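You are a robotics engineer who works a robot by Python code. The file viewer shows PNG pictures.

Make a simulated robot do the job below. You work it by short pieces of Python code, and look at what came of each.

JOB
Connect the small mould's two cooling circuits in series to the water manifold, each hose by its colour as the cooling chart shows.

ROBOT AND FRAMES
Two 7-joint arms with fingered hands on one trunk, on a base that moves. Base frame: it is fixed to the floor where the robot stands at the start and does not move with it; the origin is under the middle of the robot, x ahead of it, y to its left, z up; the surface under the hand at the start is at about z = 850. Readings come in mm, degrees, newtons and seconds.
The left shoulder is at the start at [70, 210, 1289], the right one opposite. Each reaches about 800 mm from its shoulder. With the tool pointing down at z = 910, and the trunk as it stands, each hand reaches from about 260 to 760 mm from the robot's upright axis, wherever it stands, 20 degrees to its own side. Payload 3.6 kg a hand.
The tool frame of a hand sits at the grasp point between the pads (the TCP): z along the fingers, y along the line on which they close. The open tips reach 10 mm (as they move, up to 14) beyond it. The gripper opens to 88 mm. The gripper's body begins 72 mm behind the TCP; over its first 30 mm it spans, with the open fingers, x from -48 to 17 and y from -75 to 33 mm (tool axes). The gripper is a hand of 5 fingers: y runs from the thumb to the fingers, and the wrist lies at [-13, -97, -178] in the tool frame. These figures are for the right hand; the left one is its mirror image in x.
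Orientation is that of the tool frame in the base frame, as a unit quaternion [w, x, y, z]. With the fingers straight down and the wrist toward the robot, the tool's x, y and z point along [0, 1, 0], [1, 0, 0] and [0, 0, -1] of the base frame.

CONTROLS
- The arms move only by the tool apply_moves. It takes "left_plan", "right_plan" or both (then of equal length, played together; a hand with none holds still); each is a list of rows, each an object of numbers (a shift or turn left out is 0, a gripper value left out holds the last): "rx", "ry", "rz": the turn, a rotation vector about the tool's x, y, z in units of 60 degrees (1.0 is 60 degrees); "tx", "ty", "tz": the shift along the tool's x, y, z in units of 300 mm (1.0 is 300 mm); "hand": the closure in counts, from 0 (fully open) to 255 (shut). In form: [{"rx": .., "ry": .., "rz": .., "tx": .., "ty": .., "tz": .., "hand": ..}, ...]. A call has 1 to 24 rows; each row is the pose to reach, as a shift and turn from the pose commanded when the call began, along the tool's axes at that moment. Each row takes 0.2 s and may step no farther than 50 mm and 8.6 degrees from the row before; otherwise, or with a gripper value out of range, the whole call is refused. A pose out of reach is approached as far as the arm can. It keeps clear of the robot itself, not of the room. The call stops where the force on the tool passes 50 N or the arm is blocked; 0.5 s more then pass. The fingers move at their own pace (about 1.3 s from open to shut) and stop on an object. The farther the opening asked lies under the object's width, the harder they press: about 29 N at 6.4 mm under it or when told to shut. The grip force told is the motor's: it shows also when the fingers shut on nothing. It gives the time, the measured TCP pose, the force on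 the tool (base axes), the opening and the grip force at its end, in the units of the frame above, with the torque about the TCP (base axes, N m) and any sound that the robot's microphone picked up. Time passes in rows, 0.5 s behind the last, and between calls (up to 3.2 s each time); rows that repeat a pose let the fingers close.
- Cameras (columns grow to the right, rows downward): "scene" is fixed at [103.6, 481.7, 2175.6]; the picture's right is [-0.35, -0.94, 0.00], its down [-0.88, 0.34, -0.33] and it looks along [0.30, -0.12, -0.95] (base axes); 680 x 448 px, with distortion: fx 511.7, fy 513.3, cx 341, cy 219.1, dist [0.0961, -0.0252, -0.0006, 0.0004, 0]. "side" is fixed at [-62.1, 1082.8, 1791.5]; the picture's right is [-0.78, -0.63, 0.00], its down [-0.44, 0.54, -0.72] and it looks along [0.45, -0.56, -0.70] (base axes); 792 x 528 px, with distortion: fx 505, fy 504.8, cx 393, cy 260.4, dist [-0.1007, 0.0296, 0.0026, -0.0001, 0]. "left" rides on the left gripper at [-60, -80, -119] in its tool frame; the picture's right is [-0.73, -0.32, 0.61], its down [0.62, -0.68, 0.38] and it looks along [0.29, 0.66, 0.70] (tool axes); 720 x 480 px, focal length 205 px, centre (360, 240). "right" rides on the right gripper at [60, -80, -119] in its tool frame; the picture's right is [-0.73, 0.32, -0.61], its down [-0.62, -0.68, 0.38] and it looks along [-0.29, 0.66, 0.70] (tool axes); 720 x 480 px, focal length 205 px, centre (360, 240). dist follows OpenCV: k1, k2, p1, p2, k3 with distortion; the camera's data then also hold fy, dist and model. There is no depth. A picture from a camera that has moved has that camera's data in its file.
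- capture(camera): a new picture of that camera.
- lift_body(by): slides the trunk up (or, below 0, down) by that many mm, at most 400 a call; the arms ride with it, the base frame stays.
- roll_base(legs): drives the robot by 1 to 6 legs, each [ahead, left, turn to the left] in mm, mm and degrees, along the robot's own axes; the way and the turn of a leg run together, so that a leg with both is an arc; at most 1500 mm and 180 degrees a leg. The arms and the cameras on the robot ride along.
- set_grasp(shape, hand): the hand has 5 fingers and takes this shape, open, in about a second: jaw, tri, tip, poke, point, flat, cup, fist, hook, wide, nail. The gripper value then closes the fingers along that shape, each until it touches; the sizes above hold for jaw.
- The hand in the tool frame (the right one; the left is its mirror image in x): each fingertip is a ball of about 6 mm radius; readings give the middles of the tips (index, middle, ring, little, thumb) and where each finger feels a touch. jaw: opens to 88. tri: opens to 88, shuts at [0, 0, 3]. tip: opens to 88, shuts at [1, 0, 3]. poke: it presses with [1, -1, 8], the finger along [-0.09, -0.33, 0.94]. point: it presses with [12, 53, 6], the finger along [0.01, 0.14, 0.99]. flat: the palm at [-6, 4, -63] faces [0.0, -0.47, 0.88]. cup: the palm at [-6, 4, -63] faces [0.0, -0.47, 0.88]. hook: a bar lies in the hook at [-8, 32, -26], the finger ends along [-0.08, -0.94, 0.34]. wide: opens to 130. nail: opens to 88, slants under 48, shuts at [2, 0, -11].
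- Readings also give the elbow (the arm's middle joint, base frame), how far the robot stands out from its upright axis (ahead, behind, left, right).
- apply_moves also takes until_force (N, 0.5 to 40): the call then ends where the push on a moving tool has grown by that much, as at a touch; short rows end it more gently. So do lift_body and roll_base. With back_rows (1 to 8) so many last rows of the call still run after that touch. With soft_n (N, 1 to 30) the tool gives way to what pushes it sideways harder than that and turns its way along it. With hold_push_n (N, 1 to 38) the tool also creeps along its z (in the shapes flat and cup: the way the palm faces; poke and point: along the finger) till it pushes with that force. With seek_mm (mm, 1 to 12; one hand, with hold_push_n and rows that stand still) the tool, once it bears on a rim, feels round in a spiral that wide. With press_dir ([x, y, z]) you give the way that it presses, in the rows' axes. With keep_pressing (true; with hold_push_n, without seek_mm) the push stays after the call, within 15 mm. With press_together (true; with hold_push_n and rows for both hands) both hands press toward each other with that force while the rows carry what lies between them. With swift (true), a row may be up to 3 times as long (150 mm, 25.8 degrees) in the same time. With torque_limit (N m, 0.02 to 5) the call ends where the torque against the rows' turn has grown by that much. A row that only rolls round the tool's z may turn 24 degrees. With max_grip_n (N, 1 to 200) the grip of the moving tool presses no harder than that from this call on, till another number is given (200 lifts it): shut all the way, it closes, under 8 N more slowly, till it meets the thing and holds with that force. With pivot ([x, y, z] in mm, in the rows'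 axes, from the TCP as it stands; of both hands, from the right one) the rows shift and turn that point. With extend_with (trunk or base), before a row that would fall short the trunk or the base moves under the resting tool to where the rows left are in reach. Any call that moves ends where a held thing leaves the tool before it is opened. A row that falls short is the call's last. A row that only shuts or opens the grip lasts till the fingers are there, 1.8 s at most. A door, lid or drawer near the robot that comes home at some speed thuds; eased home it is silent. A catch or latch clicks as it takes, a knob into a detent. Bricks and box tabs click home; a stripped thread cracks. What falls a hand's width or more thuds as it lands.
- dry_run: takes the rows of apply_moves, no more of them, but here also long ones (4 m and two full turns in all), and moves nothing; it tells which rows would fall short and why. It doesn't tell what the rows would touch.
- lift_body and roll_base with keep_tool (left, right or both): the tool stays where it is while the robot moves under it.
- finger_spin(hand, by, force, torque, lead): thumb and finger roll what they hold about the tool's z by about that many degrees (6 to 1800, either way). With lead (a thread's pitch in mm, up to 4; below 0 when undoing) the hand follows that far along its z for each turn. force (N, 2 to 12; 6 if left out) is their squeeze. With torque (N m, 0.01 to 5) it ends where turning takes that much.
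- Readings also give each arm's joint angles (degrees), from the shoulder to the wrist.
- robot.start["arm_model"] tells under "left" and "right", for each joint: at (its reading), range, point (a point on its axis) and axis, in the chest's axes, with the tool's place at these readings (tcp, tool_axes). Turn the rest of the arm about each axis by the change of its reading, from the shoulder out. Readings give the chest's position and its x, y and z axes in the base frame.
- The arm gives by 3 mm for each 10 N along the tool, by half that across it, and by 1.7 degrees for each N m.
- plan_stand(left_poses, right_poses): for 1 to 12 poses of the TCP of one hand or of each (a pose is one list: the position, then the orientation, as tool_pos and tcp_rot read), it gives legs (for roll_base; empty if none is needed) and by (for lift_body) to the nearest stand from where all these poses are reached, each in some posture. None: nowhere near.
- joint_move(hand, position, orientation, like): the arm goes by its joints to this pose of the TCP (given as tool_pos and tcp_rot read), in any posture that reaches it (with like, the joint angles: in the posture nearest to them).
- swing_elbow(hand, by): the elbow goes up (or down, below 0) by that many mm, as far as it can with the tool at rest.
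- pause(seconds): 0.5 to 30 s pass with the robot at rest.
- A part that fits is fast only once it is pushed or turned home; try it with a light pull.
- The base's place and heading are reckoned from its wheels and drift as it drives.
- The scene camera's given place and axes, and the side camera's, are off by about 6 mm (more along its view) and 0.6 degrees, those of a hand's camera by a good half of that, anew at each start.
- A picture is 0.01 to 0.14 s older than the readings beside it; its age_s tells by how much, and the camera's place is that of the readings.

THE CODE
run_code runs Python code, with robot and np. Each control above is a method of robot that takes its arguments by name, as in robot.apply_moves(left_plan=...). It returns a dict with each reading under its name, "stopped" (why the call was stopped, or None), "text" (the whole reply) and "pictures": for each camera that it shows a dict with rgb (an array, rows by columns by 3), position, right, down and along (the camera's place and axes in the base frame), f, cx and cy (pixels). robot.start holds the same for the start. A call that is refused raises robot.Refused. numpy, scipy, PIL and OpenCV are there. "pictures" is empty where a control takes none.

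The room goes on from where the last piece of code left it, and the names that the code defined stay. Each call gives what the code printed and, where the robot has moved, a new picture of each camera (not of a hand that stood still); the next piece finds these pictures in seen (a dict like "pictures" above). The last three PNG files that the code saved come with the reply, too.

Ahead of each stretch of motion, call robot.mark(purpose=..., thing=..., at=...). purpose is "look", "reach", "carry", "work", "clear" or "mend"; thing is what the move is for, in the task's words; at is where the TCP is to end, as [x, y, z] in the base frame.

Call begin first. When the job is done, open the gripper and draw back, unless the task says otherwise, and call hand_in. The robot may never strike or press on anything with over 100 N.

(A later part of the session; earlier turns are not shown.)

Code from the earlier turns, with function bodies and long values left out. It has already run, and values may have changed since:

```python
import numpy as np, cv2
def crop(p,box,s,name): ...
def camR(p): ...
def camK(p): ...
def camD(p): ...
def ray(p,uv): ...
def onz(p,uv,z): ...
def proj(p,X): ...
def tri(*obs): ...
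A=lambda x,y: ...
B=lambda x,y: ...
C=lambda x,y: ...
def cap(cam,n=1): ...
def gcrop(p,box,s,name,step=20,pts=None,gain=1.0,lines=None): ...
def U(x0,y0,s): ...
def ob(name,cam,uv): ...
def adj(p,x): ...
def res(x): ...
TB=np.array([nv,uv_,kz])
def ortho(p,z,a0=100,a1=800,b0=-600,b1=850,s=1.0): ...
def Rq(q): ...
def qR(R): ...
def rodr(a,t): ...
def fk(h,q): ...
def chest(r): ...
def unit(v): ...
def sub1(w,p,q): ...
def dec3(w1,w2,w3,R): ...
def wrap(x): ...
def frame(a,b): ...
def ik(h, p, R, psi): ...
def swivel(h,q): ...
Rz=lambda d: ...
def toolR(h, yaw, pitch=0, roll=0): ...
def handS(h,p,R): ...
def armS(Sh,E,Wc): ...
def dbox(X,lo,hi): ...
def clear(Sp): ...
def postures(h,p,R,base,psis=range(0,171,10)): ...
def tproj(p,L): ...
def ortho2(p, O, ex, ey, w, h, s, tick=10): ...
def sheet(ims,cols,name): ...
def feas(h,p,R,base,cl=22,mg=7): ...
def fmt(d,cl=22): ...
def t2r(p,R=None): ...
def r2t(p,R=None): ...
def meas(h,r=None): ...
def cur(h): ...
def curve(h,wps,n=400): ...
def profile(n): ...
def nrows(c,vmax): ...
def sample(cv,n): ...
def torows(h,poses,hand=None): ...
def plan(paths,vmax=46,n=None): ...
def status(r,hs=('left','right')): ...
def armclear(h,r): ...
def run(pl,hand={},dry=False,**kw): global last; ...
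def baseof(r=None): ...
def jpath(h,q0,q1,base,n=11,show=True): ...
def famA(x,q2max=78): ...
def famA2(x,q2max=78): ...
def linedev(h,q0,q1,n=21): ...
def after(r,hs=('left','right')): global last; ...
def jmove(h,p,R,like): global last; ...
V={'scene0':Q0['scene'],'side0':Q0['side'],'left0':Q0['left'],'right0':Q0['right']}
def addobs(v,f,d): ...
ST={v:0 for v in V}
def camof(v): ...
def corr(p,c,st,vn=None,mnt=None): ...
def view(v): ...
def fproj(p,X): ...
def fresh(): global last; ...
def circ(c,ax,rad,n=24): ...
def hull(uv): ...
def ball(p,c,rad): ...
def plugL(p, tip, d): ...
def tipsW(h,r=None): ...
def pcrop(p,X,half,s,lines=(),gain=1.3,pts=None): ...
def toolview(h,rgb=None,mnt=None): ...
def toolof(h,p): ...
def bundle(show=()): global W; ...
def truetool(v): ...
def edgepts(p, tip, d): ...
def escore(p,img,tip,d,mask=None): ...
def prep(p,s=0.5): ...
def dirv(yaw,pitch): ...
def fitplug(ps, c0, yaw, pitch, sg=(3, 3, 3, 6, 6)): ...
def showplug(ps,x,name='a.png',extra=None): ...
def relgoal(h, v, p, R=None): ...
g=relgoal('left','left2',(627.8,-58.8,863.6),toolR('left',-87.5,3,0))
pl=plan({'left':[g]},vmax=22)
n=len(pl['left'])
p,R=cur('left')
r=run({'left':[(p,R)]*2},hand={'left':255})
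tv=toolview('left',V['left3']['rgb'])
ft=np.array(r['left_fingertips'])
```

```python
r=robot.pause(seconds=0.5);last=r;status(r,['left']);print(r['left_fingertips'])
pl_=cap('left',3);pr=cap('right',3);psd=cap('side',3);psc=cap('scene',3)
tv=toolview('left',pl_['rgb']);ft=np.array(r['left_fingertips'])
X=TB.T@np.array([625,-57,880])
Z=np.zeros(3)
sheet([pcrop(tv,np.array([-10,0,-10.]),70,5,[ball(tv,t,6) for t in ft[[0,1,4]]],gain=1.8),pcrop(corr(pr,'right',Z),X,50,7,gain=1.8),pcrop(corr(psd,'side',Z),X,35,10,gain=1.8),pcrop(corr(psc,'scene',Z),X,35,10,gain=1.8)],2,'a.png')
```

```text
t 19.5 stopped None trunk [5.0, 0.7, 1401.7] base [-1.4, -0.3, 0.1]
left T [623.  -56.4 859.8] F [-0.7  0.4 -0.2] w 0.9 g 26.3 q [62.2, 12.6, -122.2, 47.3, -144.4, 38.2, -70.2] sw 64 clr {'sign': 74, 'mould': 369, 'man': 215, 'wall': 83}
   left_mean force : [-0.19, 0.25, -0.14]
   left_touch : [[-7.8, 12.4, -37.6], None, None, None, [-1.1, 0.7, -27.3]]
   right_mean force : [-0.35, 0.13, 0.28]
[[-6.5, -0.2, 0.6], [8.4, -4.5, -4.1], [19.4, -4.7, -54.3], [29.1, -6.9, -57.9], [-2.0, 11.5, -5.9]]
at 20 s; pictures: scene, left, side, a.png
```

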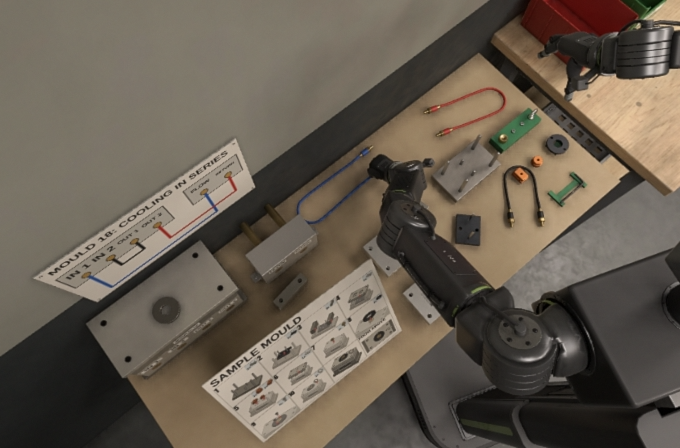

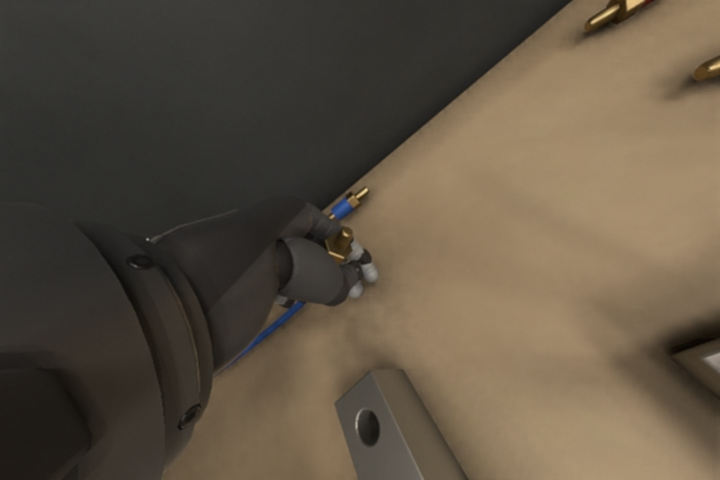

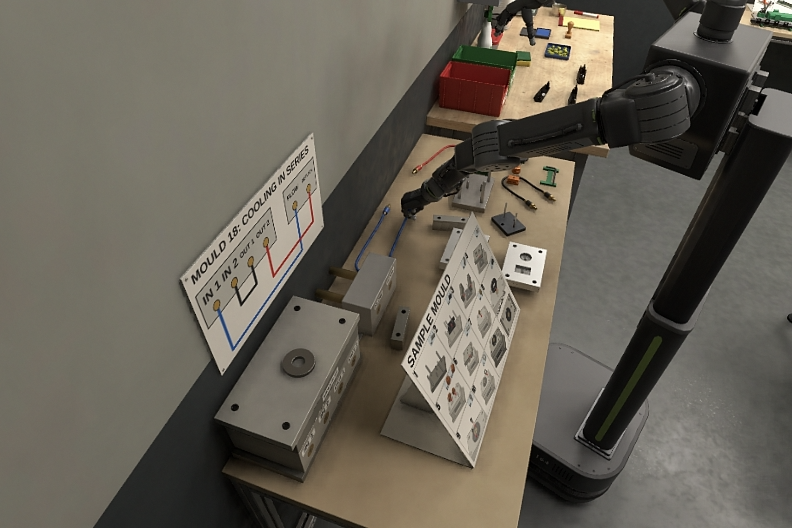

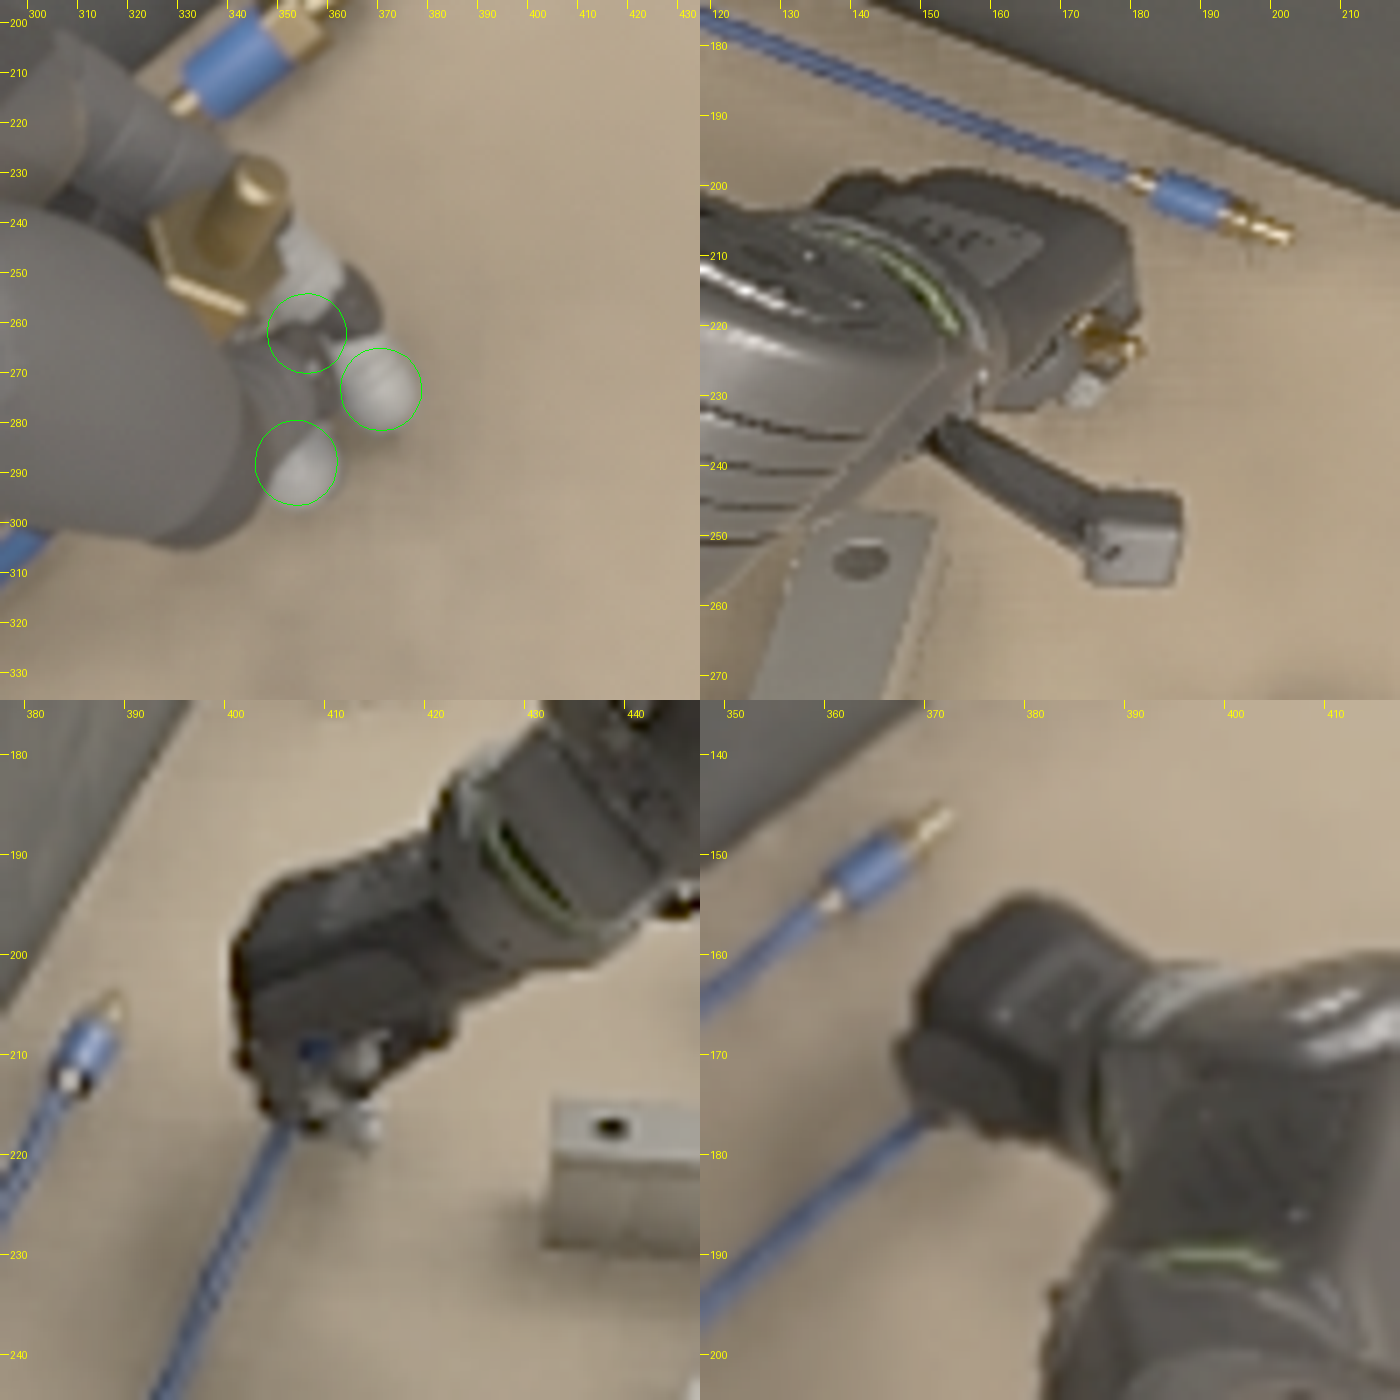

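```python
p,R=cur('left')
robot.mark(purpose='mend',thing='blue hose plug',at=[float(v) for v in t2r(p+[0,0,3])])
r=run({'left':[(p+[0,0,1],R),(p+[0,0,2],R),(p+[0,0,2],R),(p+[0,0,2],R),(p+[0,0,2],R)]},hand={'left':[235,215,195,170,145]})
print(r['left_fingertips'])
V['left3']=cap('left',1)
tv=toolview('left',V['left3']['rgb']);ft=np.array(r['left_fingertips'])
pcrop(tv,np.array([-10,0,3.]),60,7,[ball(tv,t,6) for t in ft[[0,1,4]]]+plugL(tv,np.array([-33.5*np.cos(.12),0,3+32*np.sin(.12)]),np.array([-np.cos(.12),0,np.sin(.12)]))).save('a.png')
```

```text
left rows 5 off [-0.3 -0.6 -0.3] 0.11
t 21.5 stopped None trunk [4.9, 0.7, 1401.7] base [-1.4, -0.3, 0.1]
left T [625.  -56.1 862.7] F [-0.9  0.8 -0.6] w 37.6 g 0.0 q [62.6, 13.1, -122.2, 48.3, -144.5, 38.6, -70.0] sw 64 clr {'sign': 76, 'mould': 368, 'man': 215, 'wall': 81}
   left_mean force : [-0.08, -0.06, 0.11]
   right_mean force : [-0.17, 0.16, -0.32]
   left joints allow a turn about the tool's z of : [70.0, -30.0]
[[-7.8, 24.3, 3.3], [7.1, 23.8, 3.1], [21.0, -6.4, -46.7], [31.5, -7.2, -52.1], [0.3, -25.6, 2.3]]
at 22 s; pictures: scene, left, side, a.png
```

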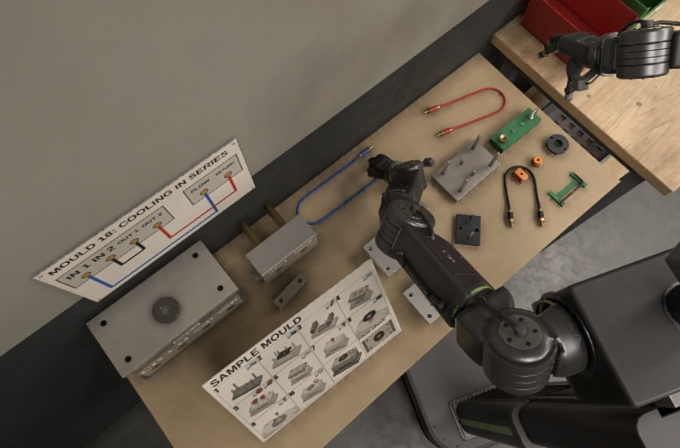

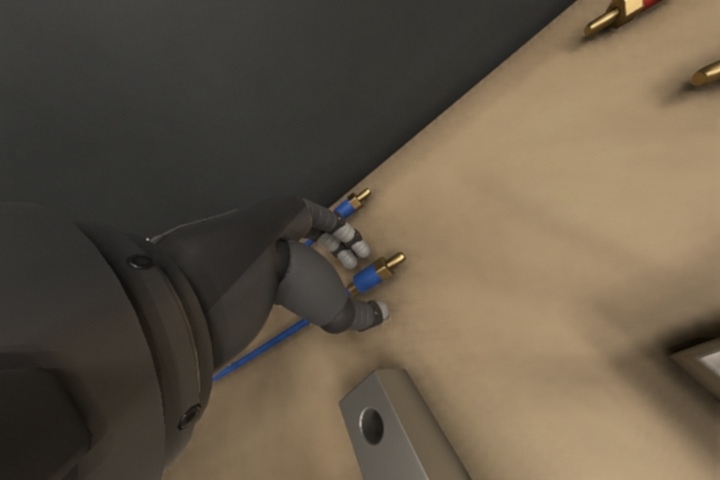

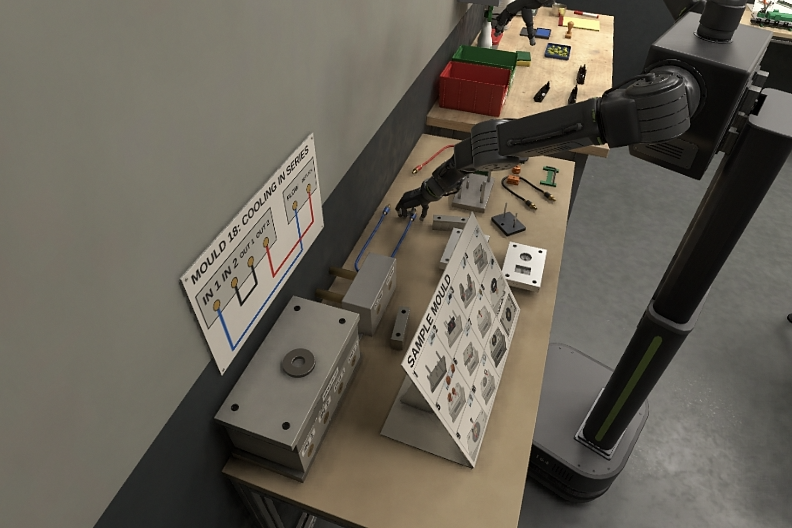

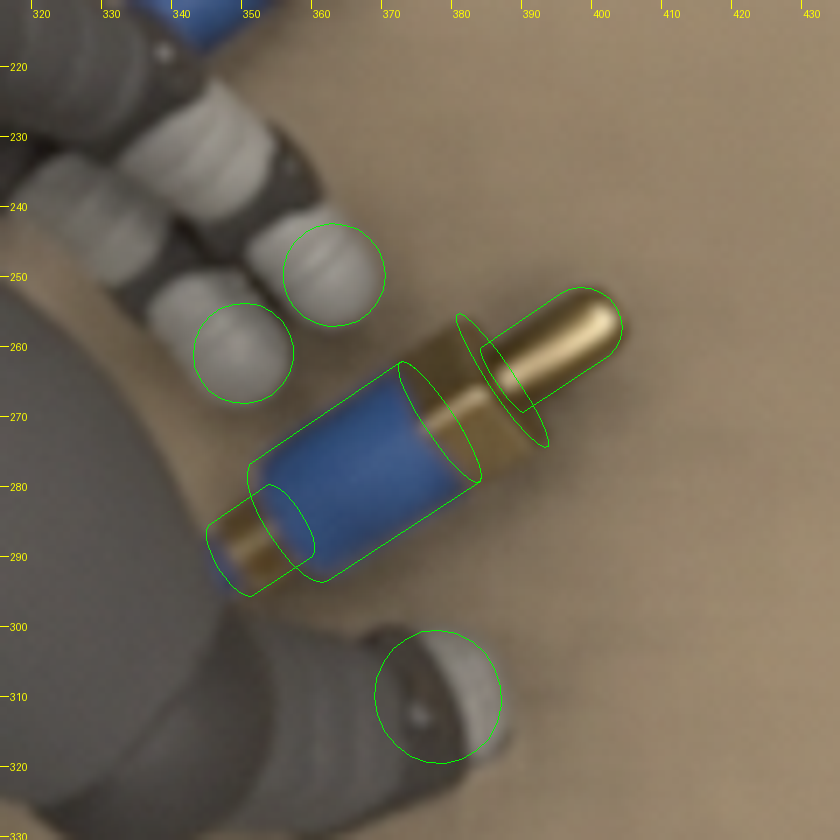

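```python
p,R=cur('left');p=p+[0,0,-0.4]
r=run({'left':[(p,R)]*2},hand={'left':255},max_grip_n=12)
print(r['left_fingertips'])
def inhand(h,rgb,r,tip=None,d=None,half=50,s=7):
    tv=toolview(h,rgb);ft=np.array(r[h+'_fingertips']);sg=-1 if h=='left' else 1
    if tip is None: d=np.array([sg*np.cos(.12),0,np.sin(.12)]);tip=np.array([0,0,2.5])+33.5*d
    return pcrop(tv,np.array([sg*10,0,3.]),half,s,[ball(tv,t,6) for t in ft[[0,1,4]]]+plugL(tv,tip,d))
ims=[inhand('left',cap('left',1)['rgb'],r)]
for k in range(2):
    r=robot.pause(seconds=1.0);last=r;print(r['time'],r['left_width'],r['left_grip_force'],r['left_fingertips'],r.get('left_touch'),r['left_mean force'])
    ims.append(inhand('left',cap('left',1)['rgb'],r))
sheet(ims,3,'a.png')
```

```text
left rows 2 off [ 0.2 -0.7 -0.3] 0.11
t 23.4 stopped None trunk [4.5, 0.7, 1401.7] base [-1.4, -0.3, 0.1]
left T [625.5 -56.2 862.3] F [0.1 0.3 1.9] w 14.4 g 11.8 q [62.5, 12.9, -122.2, 47.8, -144.3, 38.3, -70.3] sw 64 clr {'sign': 75, 'mould': 368, 'man': 215, 'wall': 80}
   left_touch : [[-7.4, 8.0, 5.6], [7.1, 9.8, 4.4], None, None, [-0.5, -9.1, 3.8]]
   left joints allow a turn about the tool's z of : [70.0, -30.0]
[[-7.1, 13.2, 3.7], [7.2, 12.8, 3.0], [20.7, -6.1, -50.4], [29.7, -5.7, -54.8], [0.7, -11.3, 2.7]]
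24.4 15.1 12.4 [[-7.1, 13.2, 3.7], [7.2, 12.8, 3.0], [21.3, -5.1, -54.1], [30.5, -4.0, -58.8], [0.7, -11.3, 2.7]] [[-6.9, 8.7, 3.9], [6.6, 9.3, 3.9], None, None, [-0.4, -7.8, 3.9]] [-0.06, 0.03, 1.87]
25.4 15.2 11.9 [[-7.1, 13.2, 3.7], [7.2, 12.8, 3.0], [21.0, -4.6, -54.9], [30.5, -4.0, -58.8], [0.7, -11.3, 2.7]] [[-6.7, 8.2, 3.8], [7.1, 8.4, 4.3], None, None, [-0.1, -9.3, 4.4]] [0.09, 0.39, 2.11]
at 25 s; pictures: scene, left, side
```

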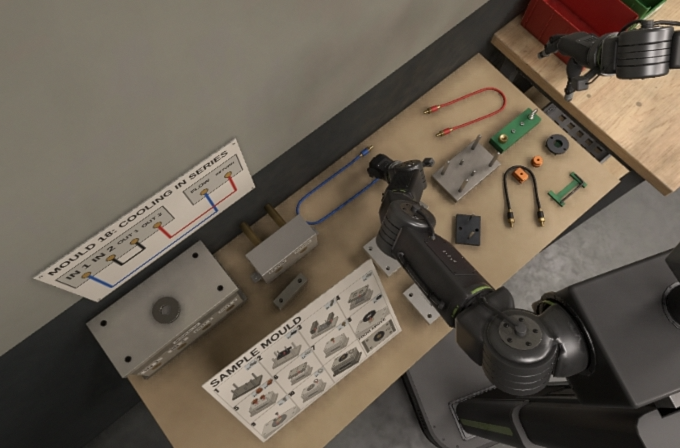

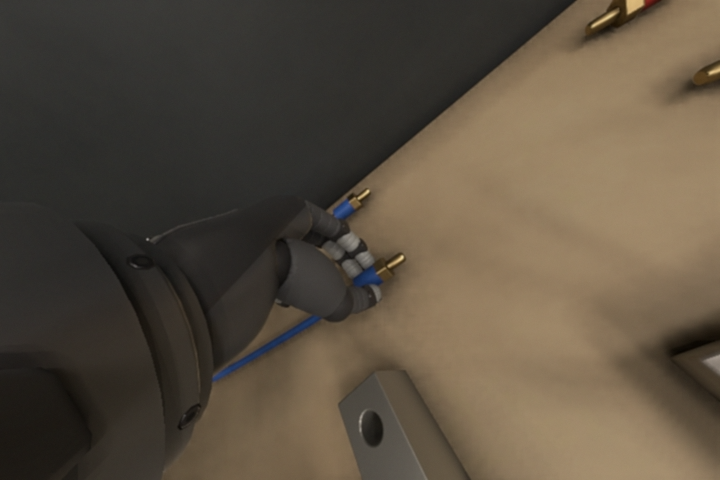

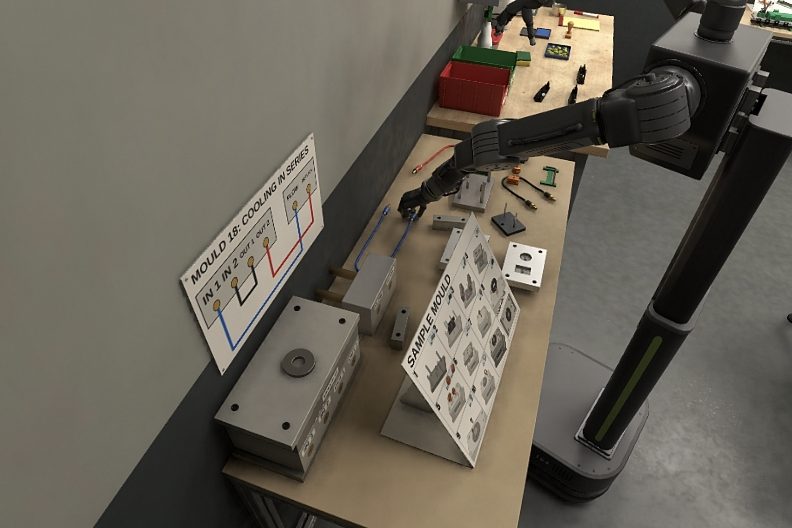

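```python
p,R=cur('left')
robot.mark(purpose='carry',thing='blue hose plug',at=[float(v) for v in t2r((560,337,905))])
im0=inhand('left',cap('left',1)['rgb'],last,half=40,s=7)
r=run({'left':[(p+[0,0,6],R),(p+[0,0,15],R)]})
print(r['left_fingertips'])
ims=[im0,inhand('left',cap('left',1)['rgb'],r,half=40,s=7)]
r=robot.pause(seconds=1.0);last=r;print(r['time'],r['left_width'],r['left_grip_force'],r['left_fingertips'],r.get('left_touch'),r['left_mean force'])
ims.append(inhand('left',cap('left',1)['rgb'],r,half=40,s=7))
sheet(ims,3,'a.png')
```

```text
left rows 2 off [-0.2 -0.2  0.4] 0.11
t 26.7 stopped stopped in row 2 (left hand): the held thing left the tool; the commanded pose is now the measured one trunk [5.0, 0.8, 1401.7] base [-1.4, -0.3, 0.1]
left T [625.2 -55.6 878. ] F [-0.7 -0.5 -0.2] w 0.0 g 7.3 q [64.9, 15.1, -122.1, 53.2, -144.7, 40.8, -69.5] sw 64 clr {'sign': 83, 'mould': 365, 'man': 215, 'wall': 81}
   left joints allow a turn about the tool's z of : [70.0, -40.0]
   stopped in row 2 (left hand) : the held thing left the tool; the commanded pose is now the measured one
[[-7.2, 5.1, 4.2], [7.2, 5.2, 2.7], [20.6, -5.9, -45.9], [30.3, -7.4, -53.1], [-0.4, -6.4, 3.6]]
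27.7 0.0 12.4 [[-8.4, 2.4, 2.8], [7.7, 2.3, 3.4], [20.0, -5.6, -52.7], [30.3, -7.1, -56.9], [0.3, -0.4, 1.1]] None [0.03, 0.17, 0.28]
at 28 s; pictures: scene, left, side, a.png
```

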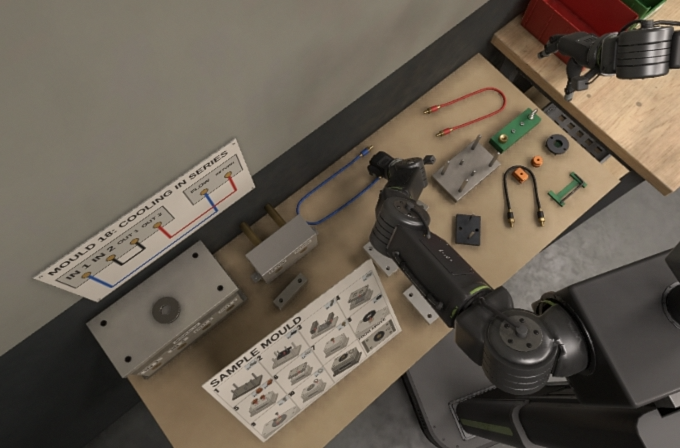

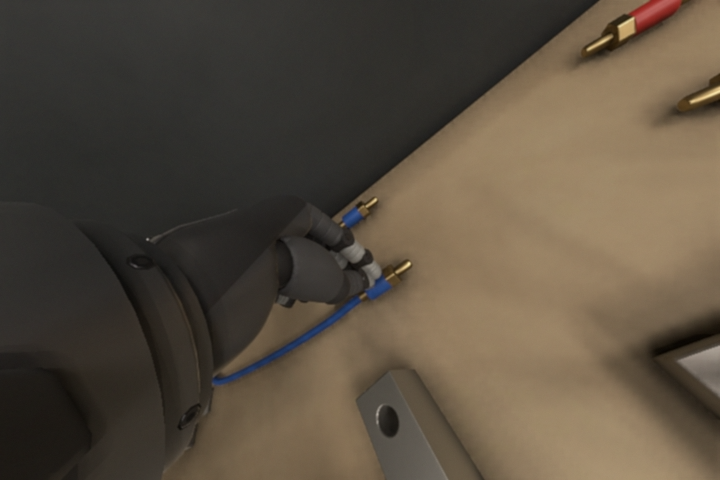

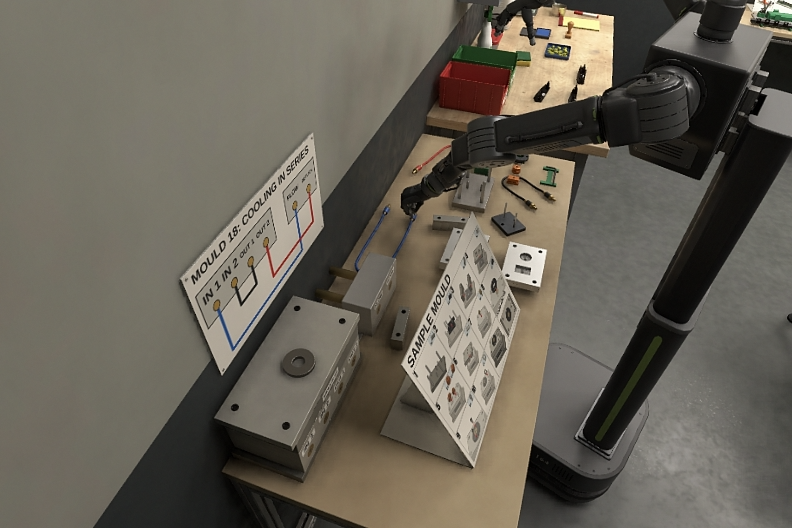

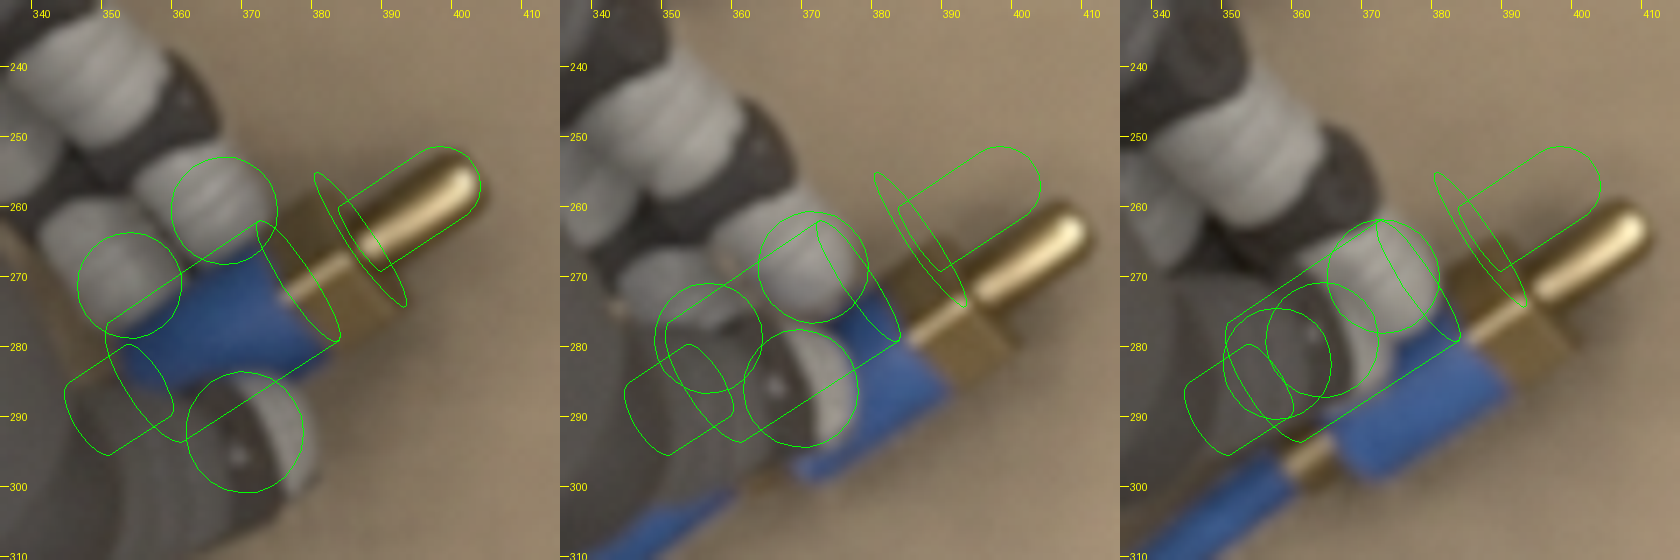

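```python
tv=toolview('left')
def onplane(p,uv,n,c):
    o,d=ray(p,uv);n=np.array(n,float);return o+d*(c-n@o)/(n@d)
for nm,uv,x in [('DIP',(361.8,244.5),-13),('PIP',(342.5,226.5),-14),('thIP',(369.7,295.5),-8)]:
    print(nm,onplane(tv,uv,[1,0,0],x))
pr=cap('right',4);psd=cap('side',4);psc=cap('scene',4);pl_=cap('left',2)
X=TB.T@np.array([625,-57,895])
sheet([pcrop(toolview('left',pl_['rgb']),np.array([-5,0,-20.]),75,4,gain=2),pcrop(corr(pr,'right',Z),X,50,6,gain=2),pcrop(corr(psd,'side',Z),X,30,10,gain=2.2)],3,'a.png')
```

```text
DIP [-13.   20.4  -7.2]
PIP [-14.   26.9 -27.7]
thIP [ -8.  -24.2 -17.3]
at 28 s; pictures: a.png
```

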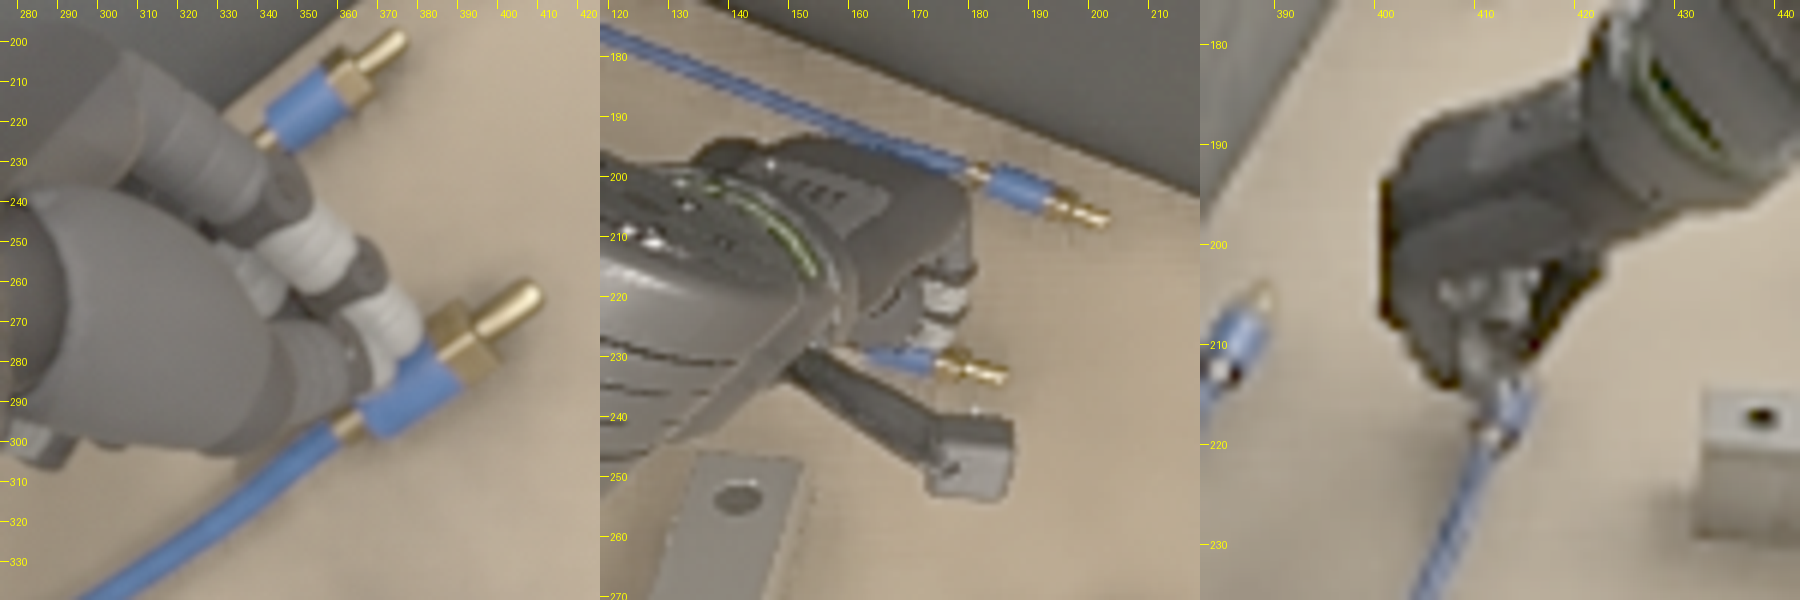

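```python
p,R=cur('left')
robot.mark(purpose='mend',thing='blue hose plug',at=[float(v) for v in t2r(p+[0,0,-17])])
r=run({'left':[(p,R)]},hand={'left':170})
ims=[]
r=run({'left':[(p+[0,0,-z],R) for z in (6,12,15,17,19,21)]},until_force=2.0)
print(r['left_fingertips'])
inhand('left',cap('left',2)['rgb'],r,half=45,s=9).save('a.png')
```

```text
left rows 1 off [-0.1  0.  -0.1] 0.0
t 28.8 stopped None trunk [5.0, 0.8, 1401.7] base [-1.4, -0.3, 0.1]
left T [625.1 -55.6 877.9] F [-0.3 -0.9 -0.7] w 28.5 g 0.0 q [64.9, 15.1, -122.1, 53.2, -144.7, 40.8, -69.5] sw 64 clr {'sign': 83, 'mould': 365, 'man': 215, 'wall': 81}
   left_mean force : [0.32, -0.23, -0.18]
   right_mean force : [-0.08, 0.17, 0.26]
   left joints allow a turn about the tool's z of : [70.0, -40.0]
left rows 6 off [-0.6 -0.5  2.5] 0.15
t 30.7 stopped stopped in row 6 (left hand): the force on the tool changed by as much as was asked; the commanded pose now lies on the row's line, as far along as the tool got trunk [5.1, 0.6, 1401.6] base [-1.4, -0.3, 0.1]
left T [624.6 -56.1 859.5] F [-0.8  0.4  2. ] w 28.9 g 0.0 q [62.1, 12.5, -122.1, 47.0, -144.3, 38.1, -70.5] sw 64 clr {'sign': 74, 'mould': 368, 'man': 215, 'wall': 81}
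   left_touch : [None, [11.1, 18.3, 10.3], None, None, None]
   left joints allow a turn about the tool's z of : [60.0, -30.0]
   stopped in row 6 (left hand) : the force on the tool changed by as much as was asked; the commanded pose now lies on the row's line, as far along as the tool got
[[-8.0, 20.4, 3.2], [7.7, 20.0, 2.9], [21.5, -5.5, -46.6], [29.8, -6.9, -51.8], [-0.3, -22.8, 1.4]]
at 31 s; pictures: scene, left, side, a.png
```

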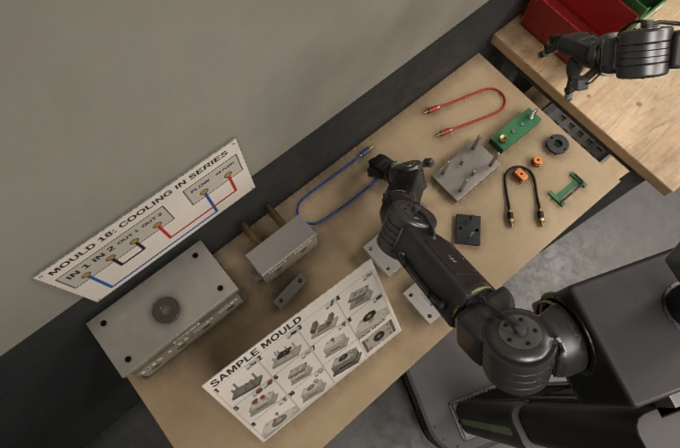

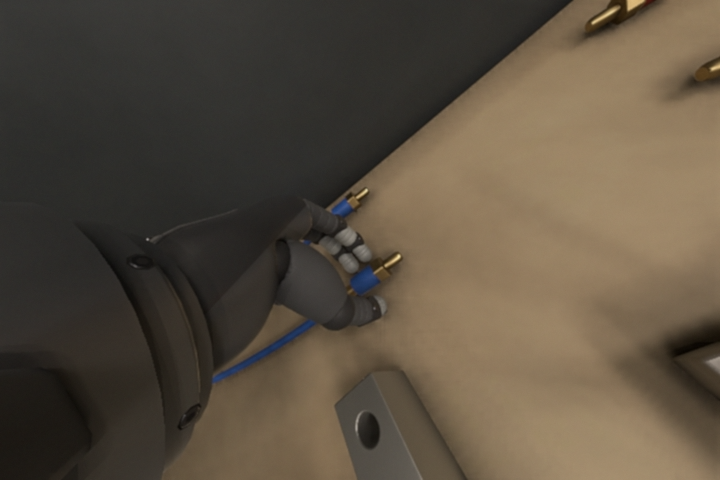

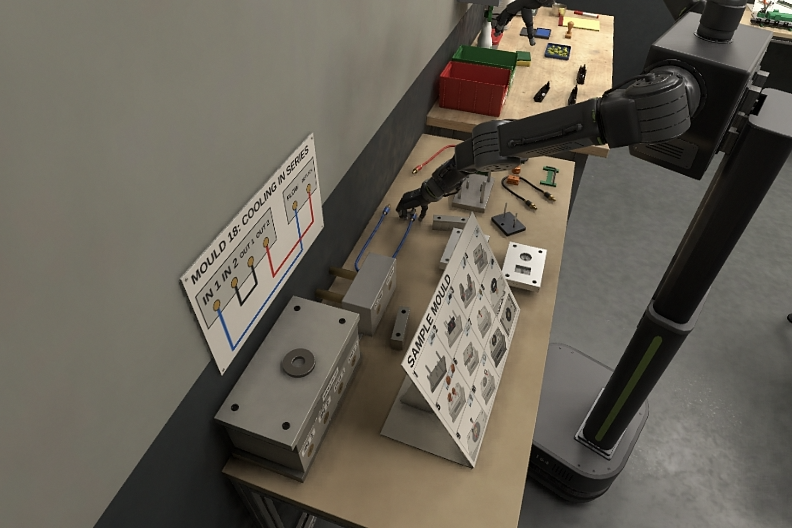

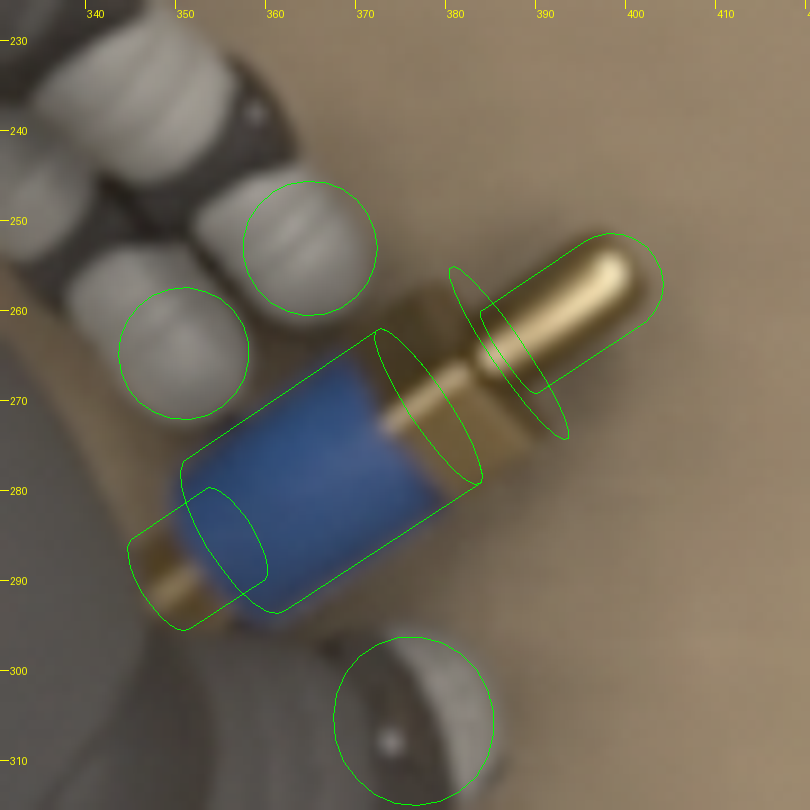

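```python
p,R=cur('left');p=p+[0,1.5,0.6]
r=run({'left':[(p,R)]*3},hand={'left':[170,255,255]},max_grip_n=6)
print(r['left_fingertips'])
ims=[inhand('left',cap('left',1)['rgb'],r,half=40,s=7)]
r=run({'left':[(p+[0,0,z],R) for z in (2,5,8,12)]})
print(r['left_fingertips'])
ims.append(inhand('left',cap('left',1)['rgb'],r,half=40,s=7))
r=robot.pause(seconds=1.0);last=r;print(r['time'],r['left_width'],r['left_grip_force'],r['left_fingertips'],r.get('left_touch'),r['left_mean force'])
ims.append(inhand('left',cap('left',1)['rgb'],r,half=40,s=7))
sheet(ims,3,'a.png')
```

```text
left rows 3 off [ 0.6 -1.4  1.5] 0.15
t 32.7 stopped None trunk [4.8, 0.7, 1401.7] base [-1.4, -0.3, 0.1]
left T [625.1 -56.  861.6] F [-0.3 -0.6  0.8] w 12.9 g 6.0 q [62.3, 12.8, -122.1, 47.6, -144.4, 38.2, -70.3] sw 64 clr {'sign': 75, 'mould': 368, 'man': 215, 'wall': 81}
   left_mean force : [-0.14, -0.42, 0.71]
   left_touch : [[-7.0, 8.2, 3.1], [7.1, 8.5, 3.2], None, None, [0.2, -9.7, 3.0]]
   right_mean force : [-0.32, -0.06, -0.21]
   left joints allow a turn about the tool's z of : [60.0, -30.0]
[[-6.1, 12.1, 3.8], [6.9, 12.0, 3.8], [20.9, -6.0, -51.0], [30.5, -6.9, -56.9], [0.0, -14.3, 2.1]]
left rows 4 off [-0.  -0.   0.8] 0.15
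t 34.0 stopped None trunk [5.0, 0.9, 1401.7] base [-1.4, -0.3, 0.1]
left T [624.5 -54.7 872.9] F [-0.1  0.1 -0.1] w 12.7 g 6.0 q [64.2, 14.7, -122.0, 52.0, -144.9, 40.3, -69.5] sw 64 clr {'sign': 80, 'mould': 365, 'man': 214, 'wall': 81}
   left_touch : [[-7.1, 7.8, 2.9], [7.2, 7.7, 1.4], None, None, [0.7, -10.1, 3.3]]
   left joints allow a turn about the tool's z of : [70.0, -40.0]
[[-6.1, 12.1, 3.8], [6.9, 12.0, 3.8], [20.6, -5.8, -54.1], [30.8, -6.2, -58.5], [1.0, -14.5, 3.0]]
35.0 12.7 6.7 [[-6.1, 12.1, 3.8], [6.9, 12.0, 3.8], [20.6, -5.8, -54.1], [30.8, -6.2, -58.5], [1.0, -14.5, 3.0]] [[-7.6, 8.0, 2.9], [7.4, 7.6, 2.4], None, None, [-0.5, -9.8, 3.6]] [0.03, 0.29, -0.07]
at 35 s; pictures: scene, left, side, a.png
```

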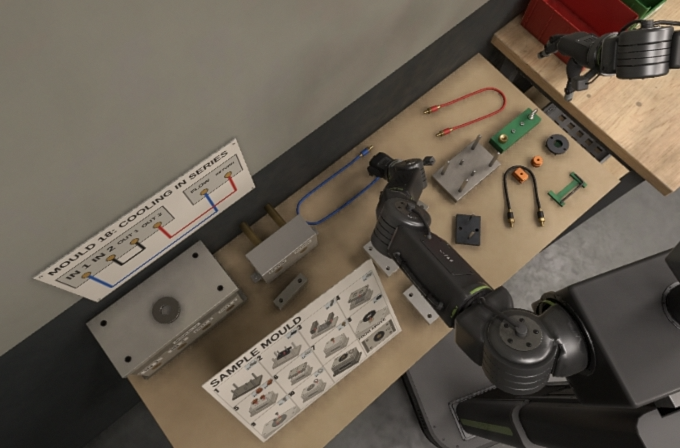

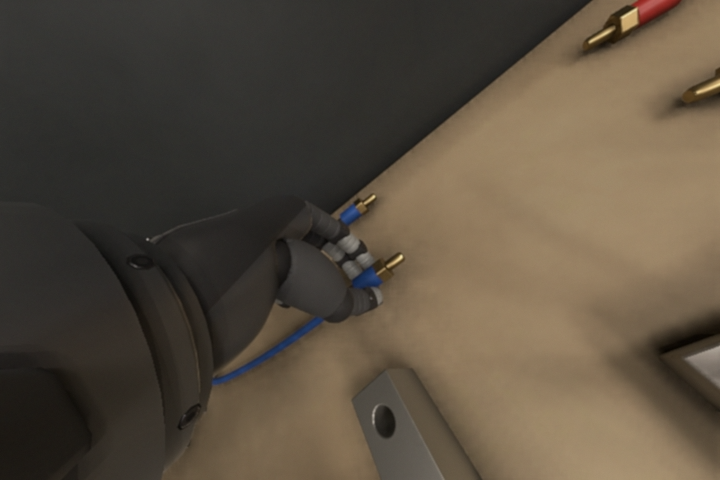

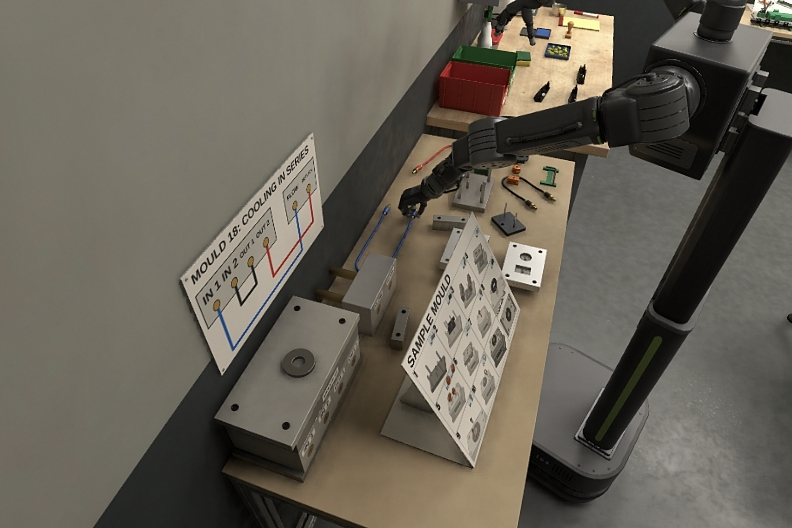

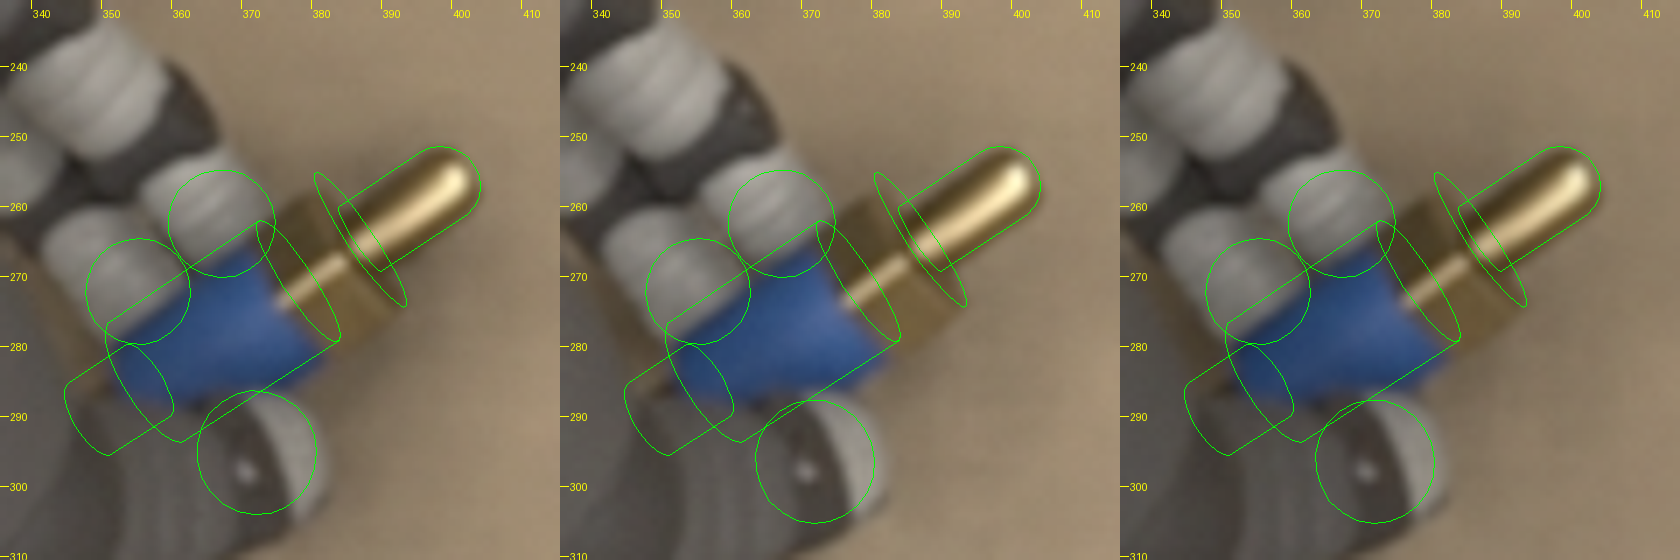

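```python
p,R=cur('left')
robot.mark(purpose='carry',thing='blue hose',at=[float(v) for v in t2r((600,20,1060))])
pl=plan({'left':[((620,-40,950),R),((600,20,1060),toolR('left',-75,8,0))]},vmax=30)
r=run(pl)
ims=[inhand('left',cap('left',1)['rgb'],r,half=40,s=7)]
X=TB.T@np.array([640,60,930])
ims+=[pcrop(corr(cap('side',2),'side',Z),X,70,4,gain=1.5),pcrop(corr(cap('right',2),'right',Z),X,140,2,gain=1.5)]
sheet(ims,3,'a.png')
```

```text
left rows 9 off [ 0.3  0.2 -1.2] 0.53
t 37.2 stopped None trunk [4.3, 0.1, 1401.1] base [-1.4, -0.3, 0.1]
left T [ 600.3   20.2 1058.8] F [-0.3 -0.1 -0.3] w 11.0 g 6.2 q [87.4, 44.2, -118.1, 103.0, -142.2, 65.1, -61.0] sw 71 clr {'sign': 148, 'mould': 366, 'man': 187, 'wall': 108}
   left_touch : [[-6.9, 7.2, 1.9], [7.6, 6.3, 2.0], None, None, [0.7, -9.8, 4.0]]
   left joints allow a turn about the tool's z of : [90.0, -100.0]
at 37 s; pictures: scene, left, side, a.png
```

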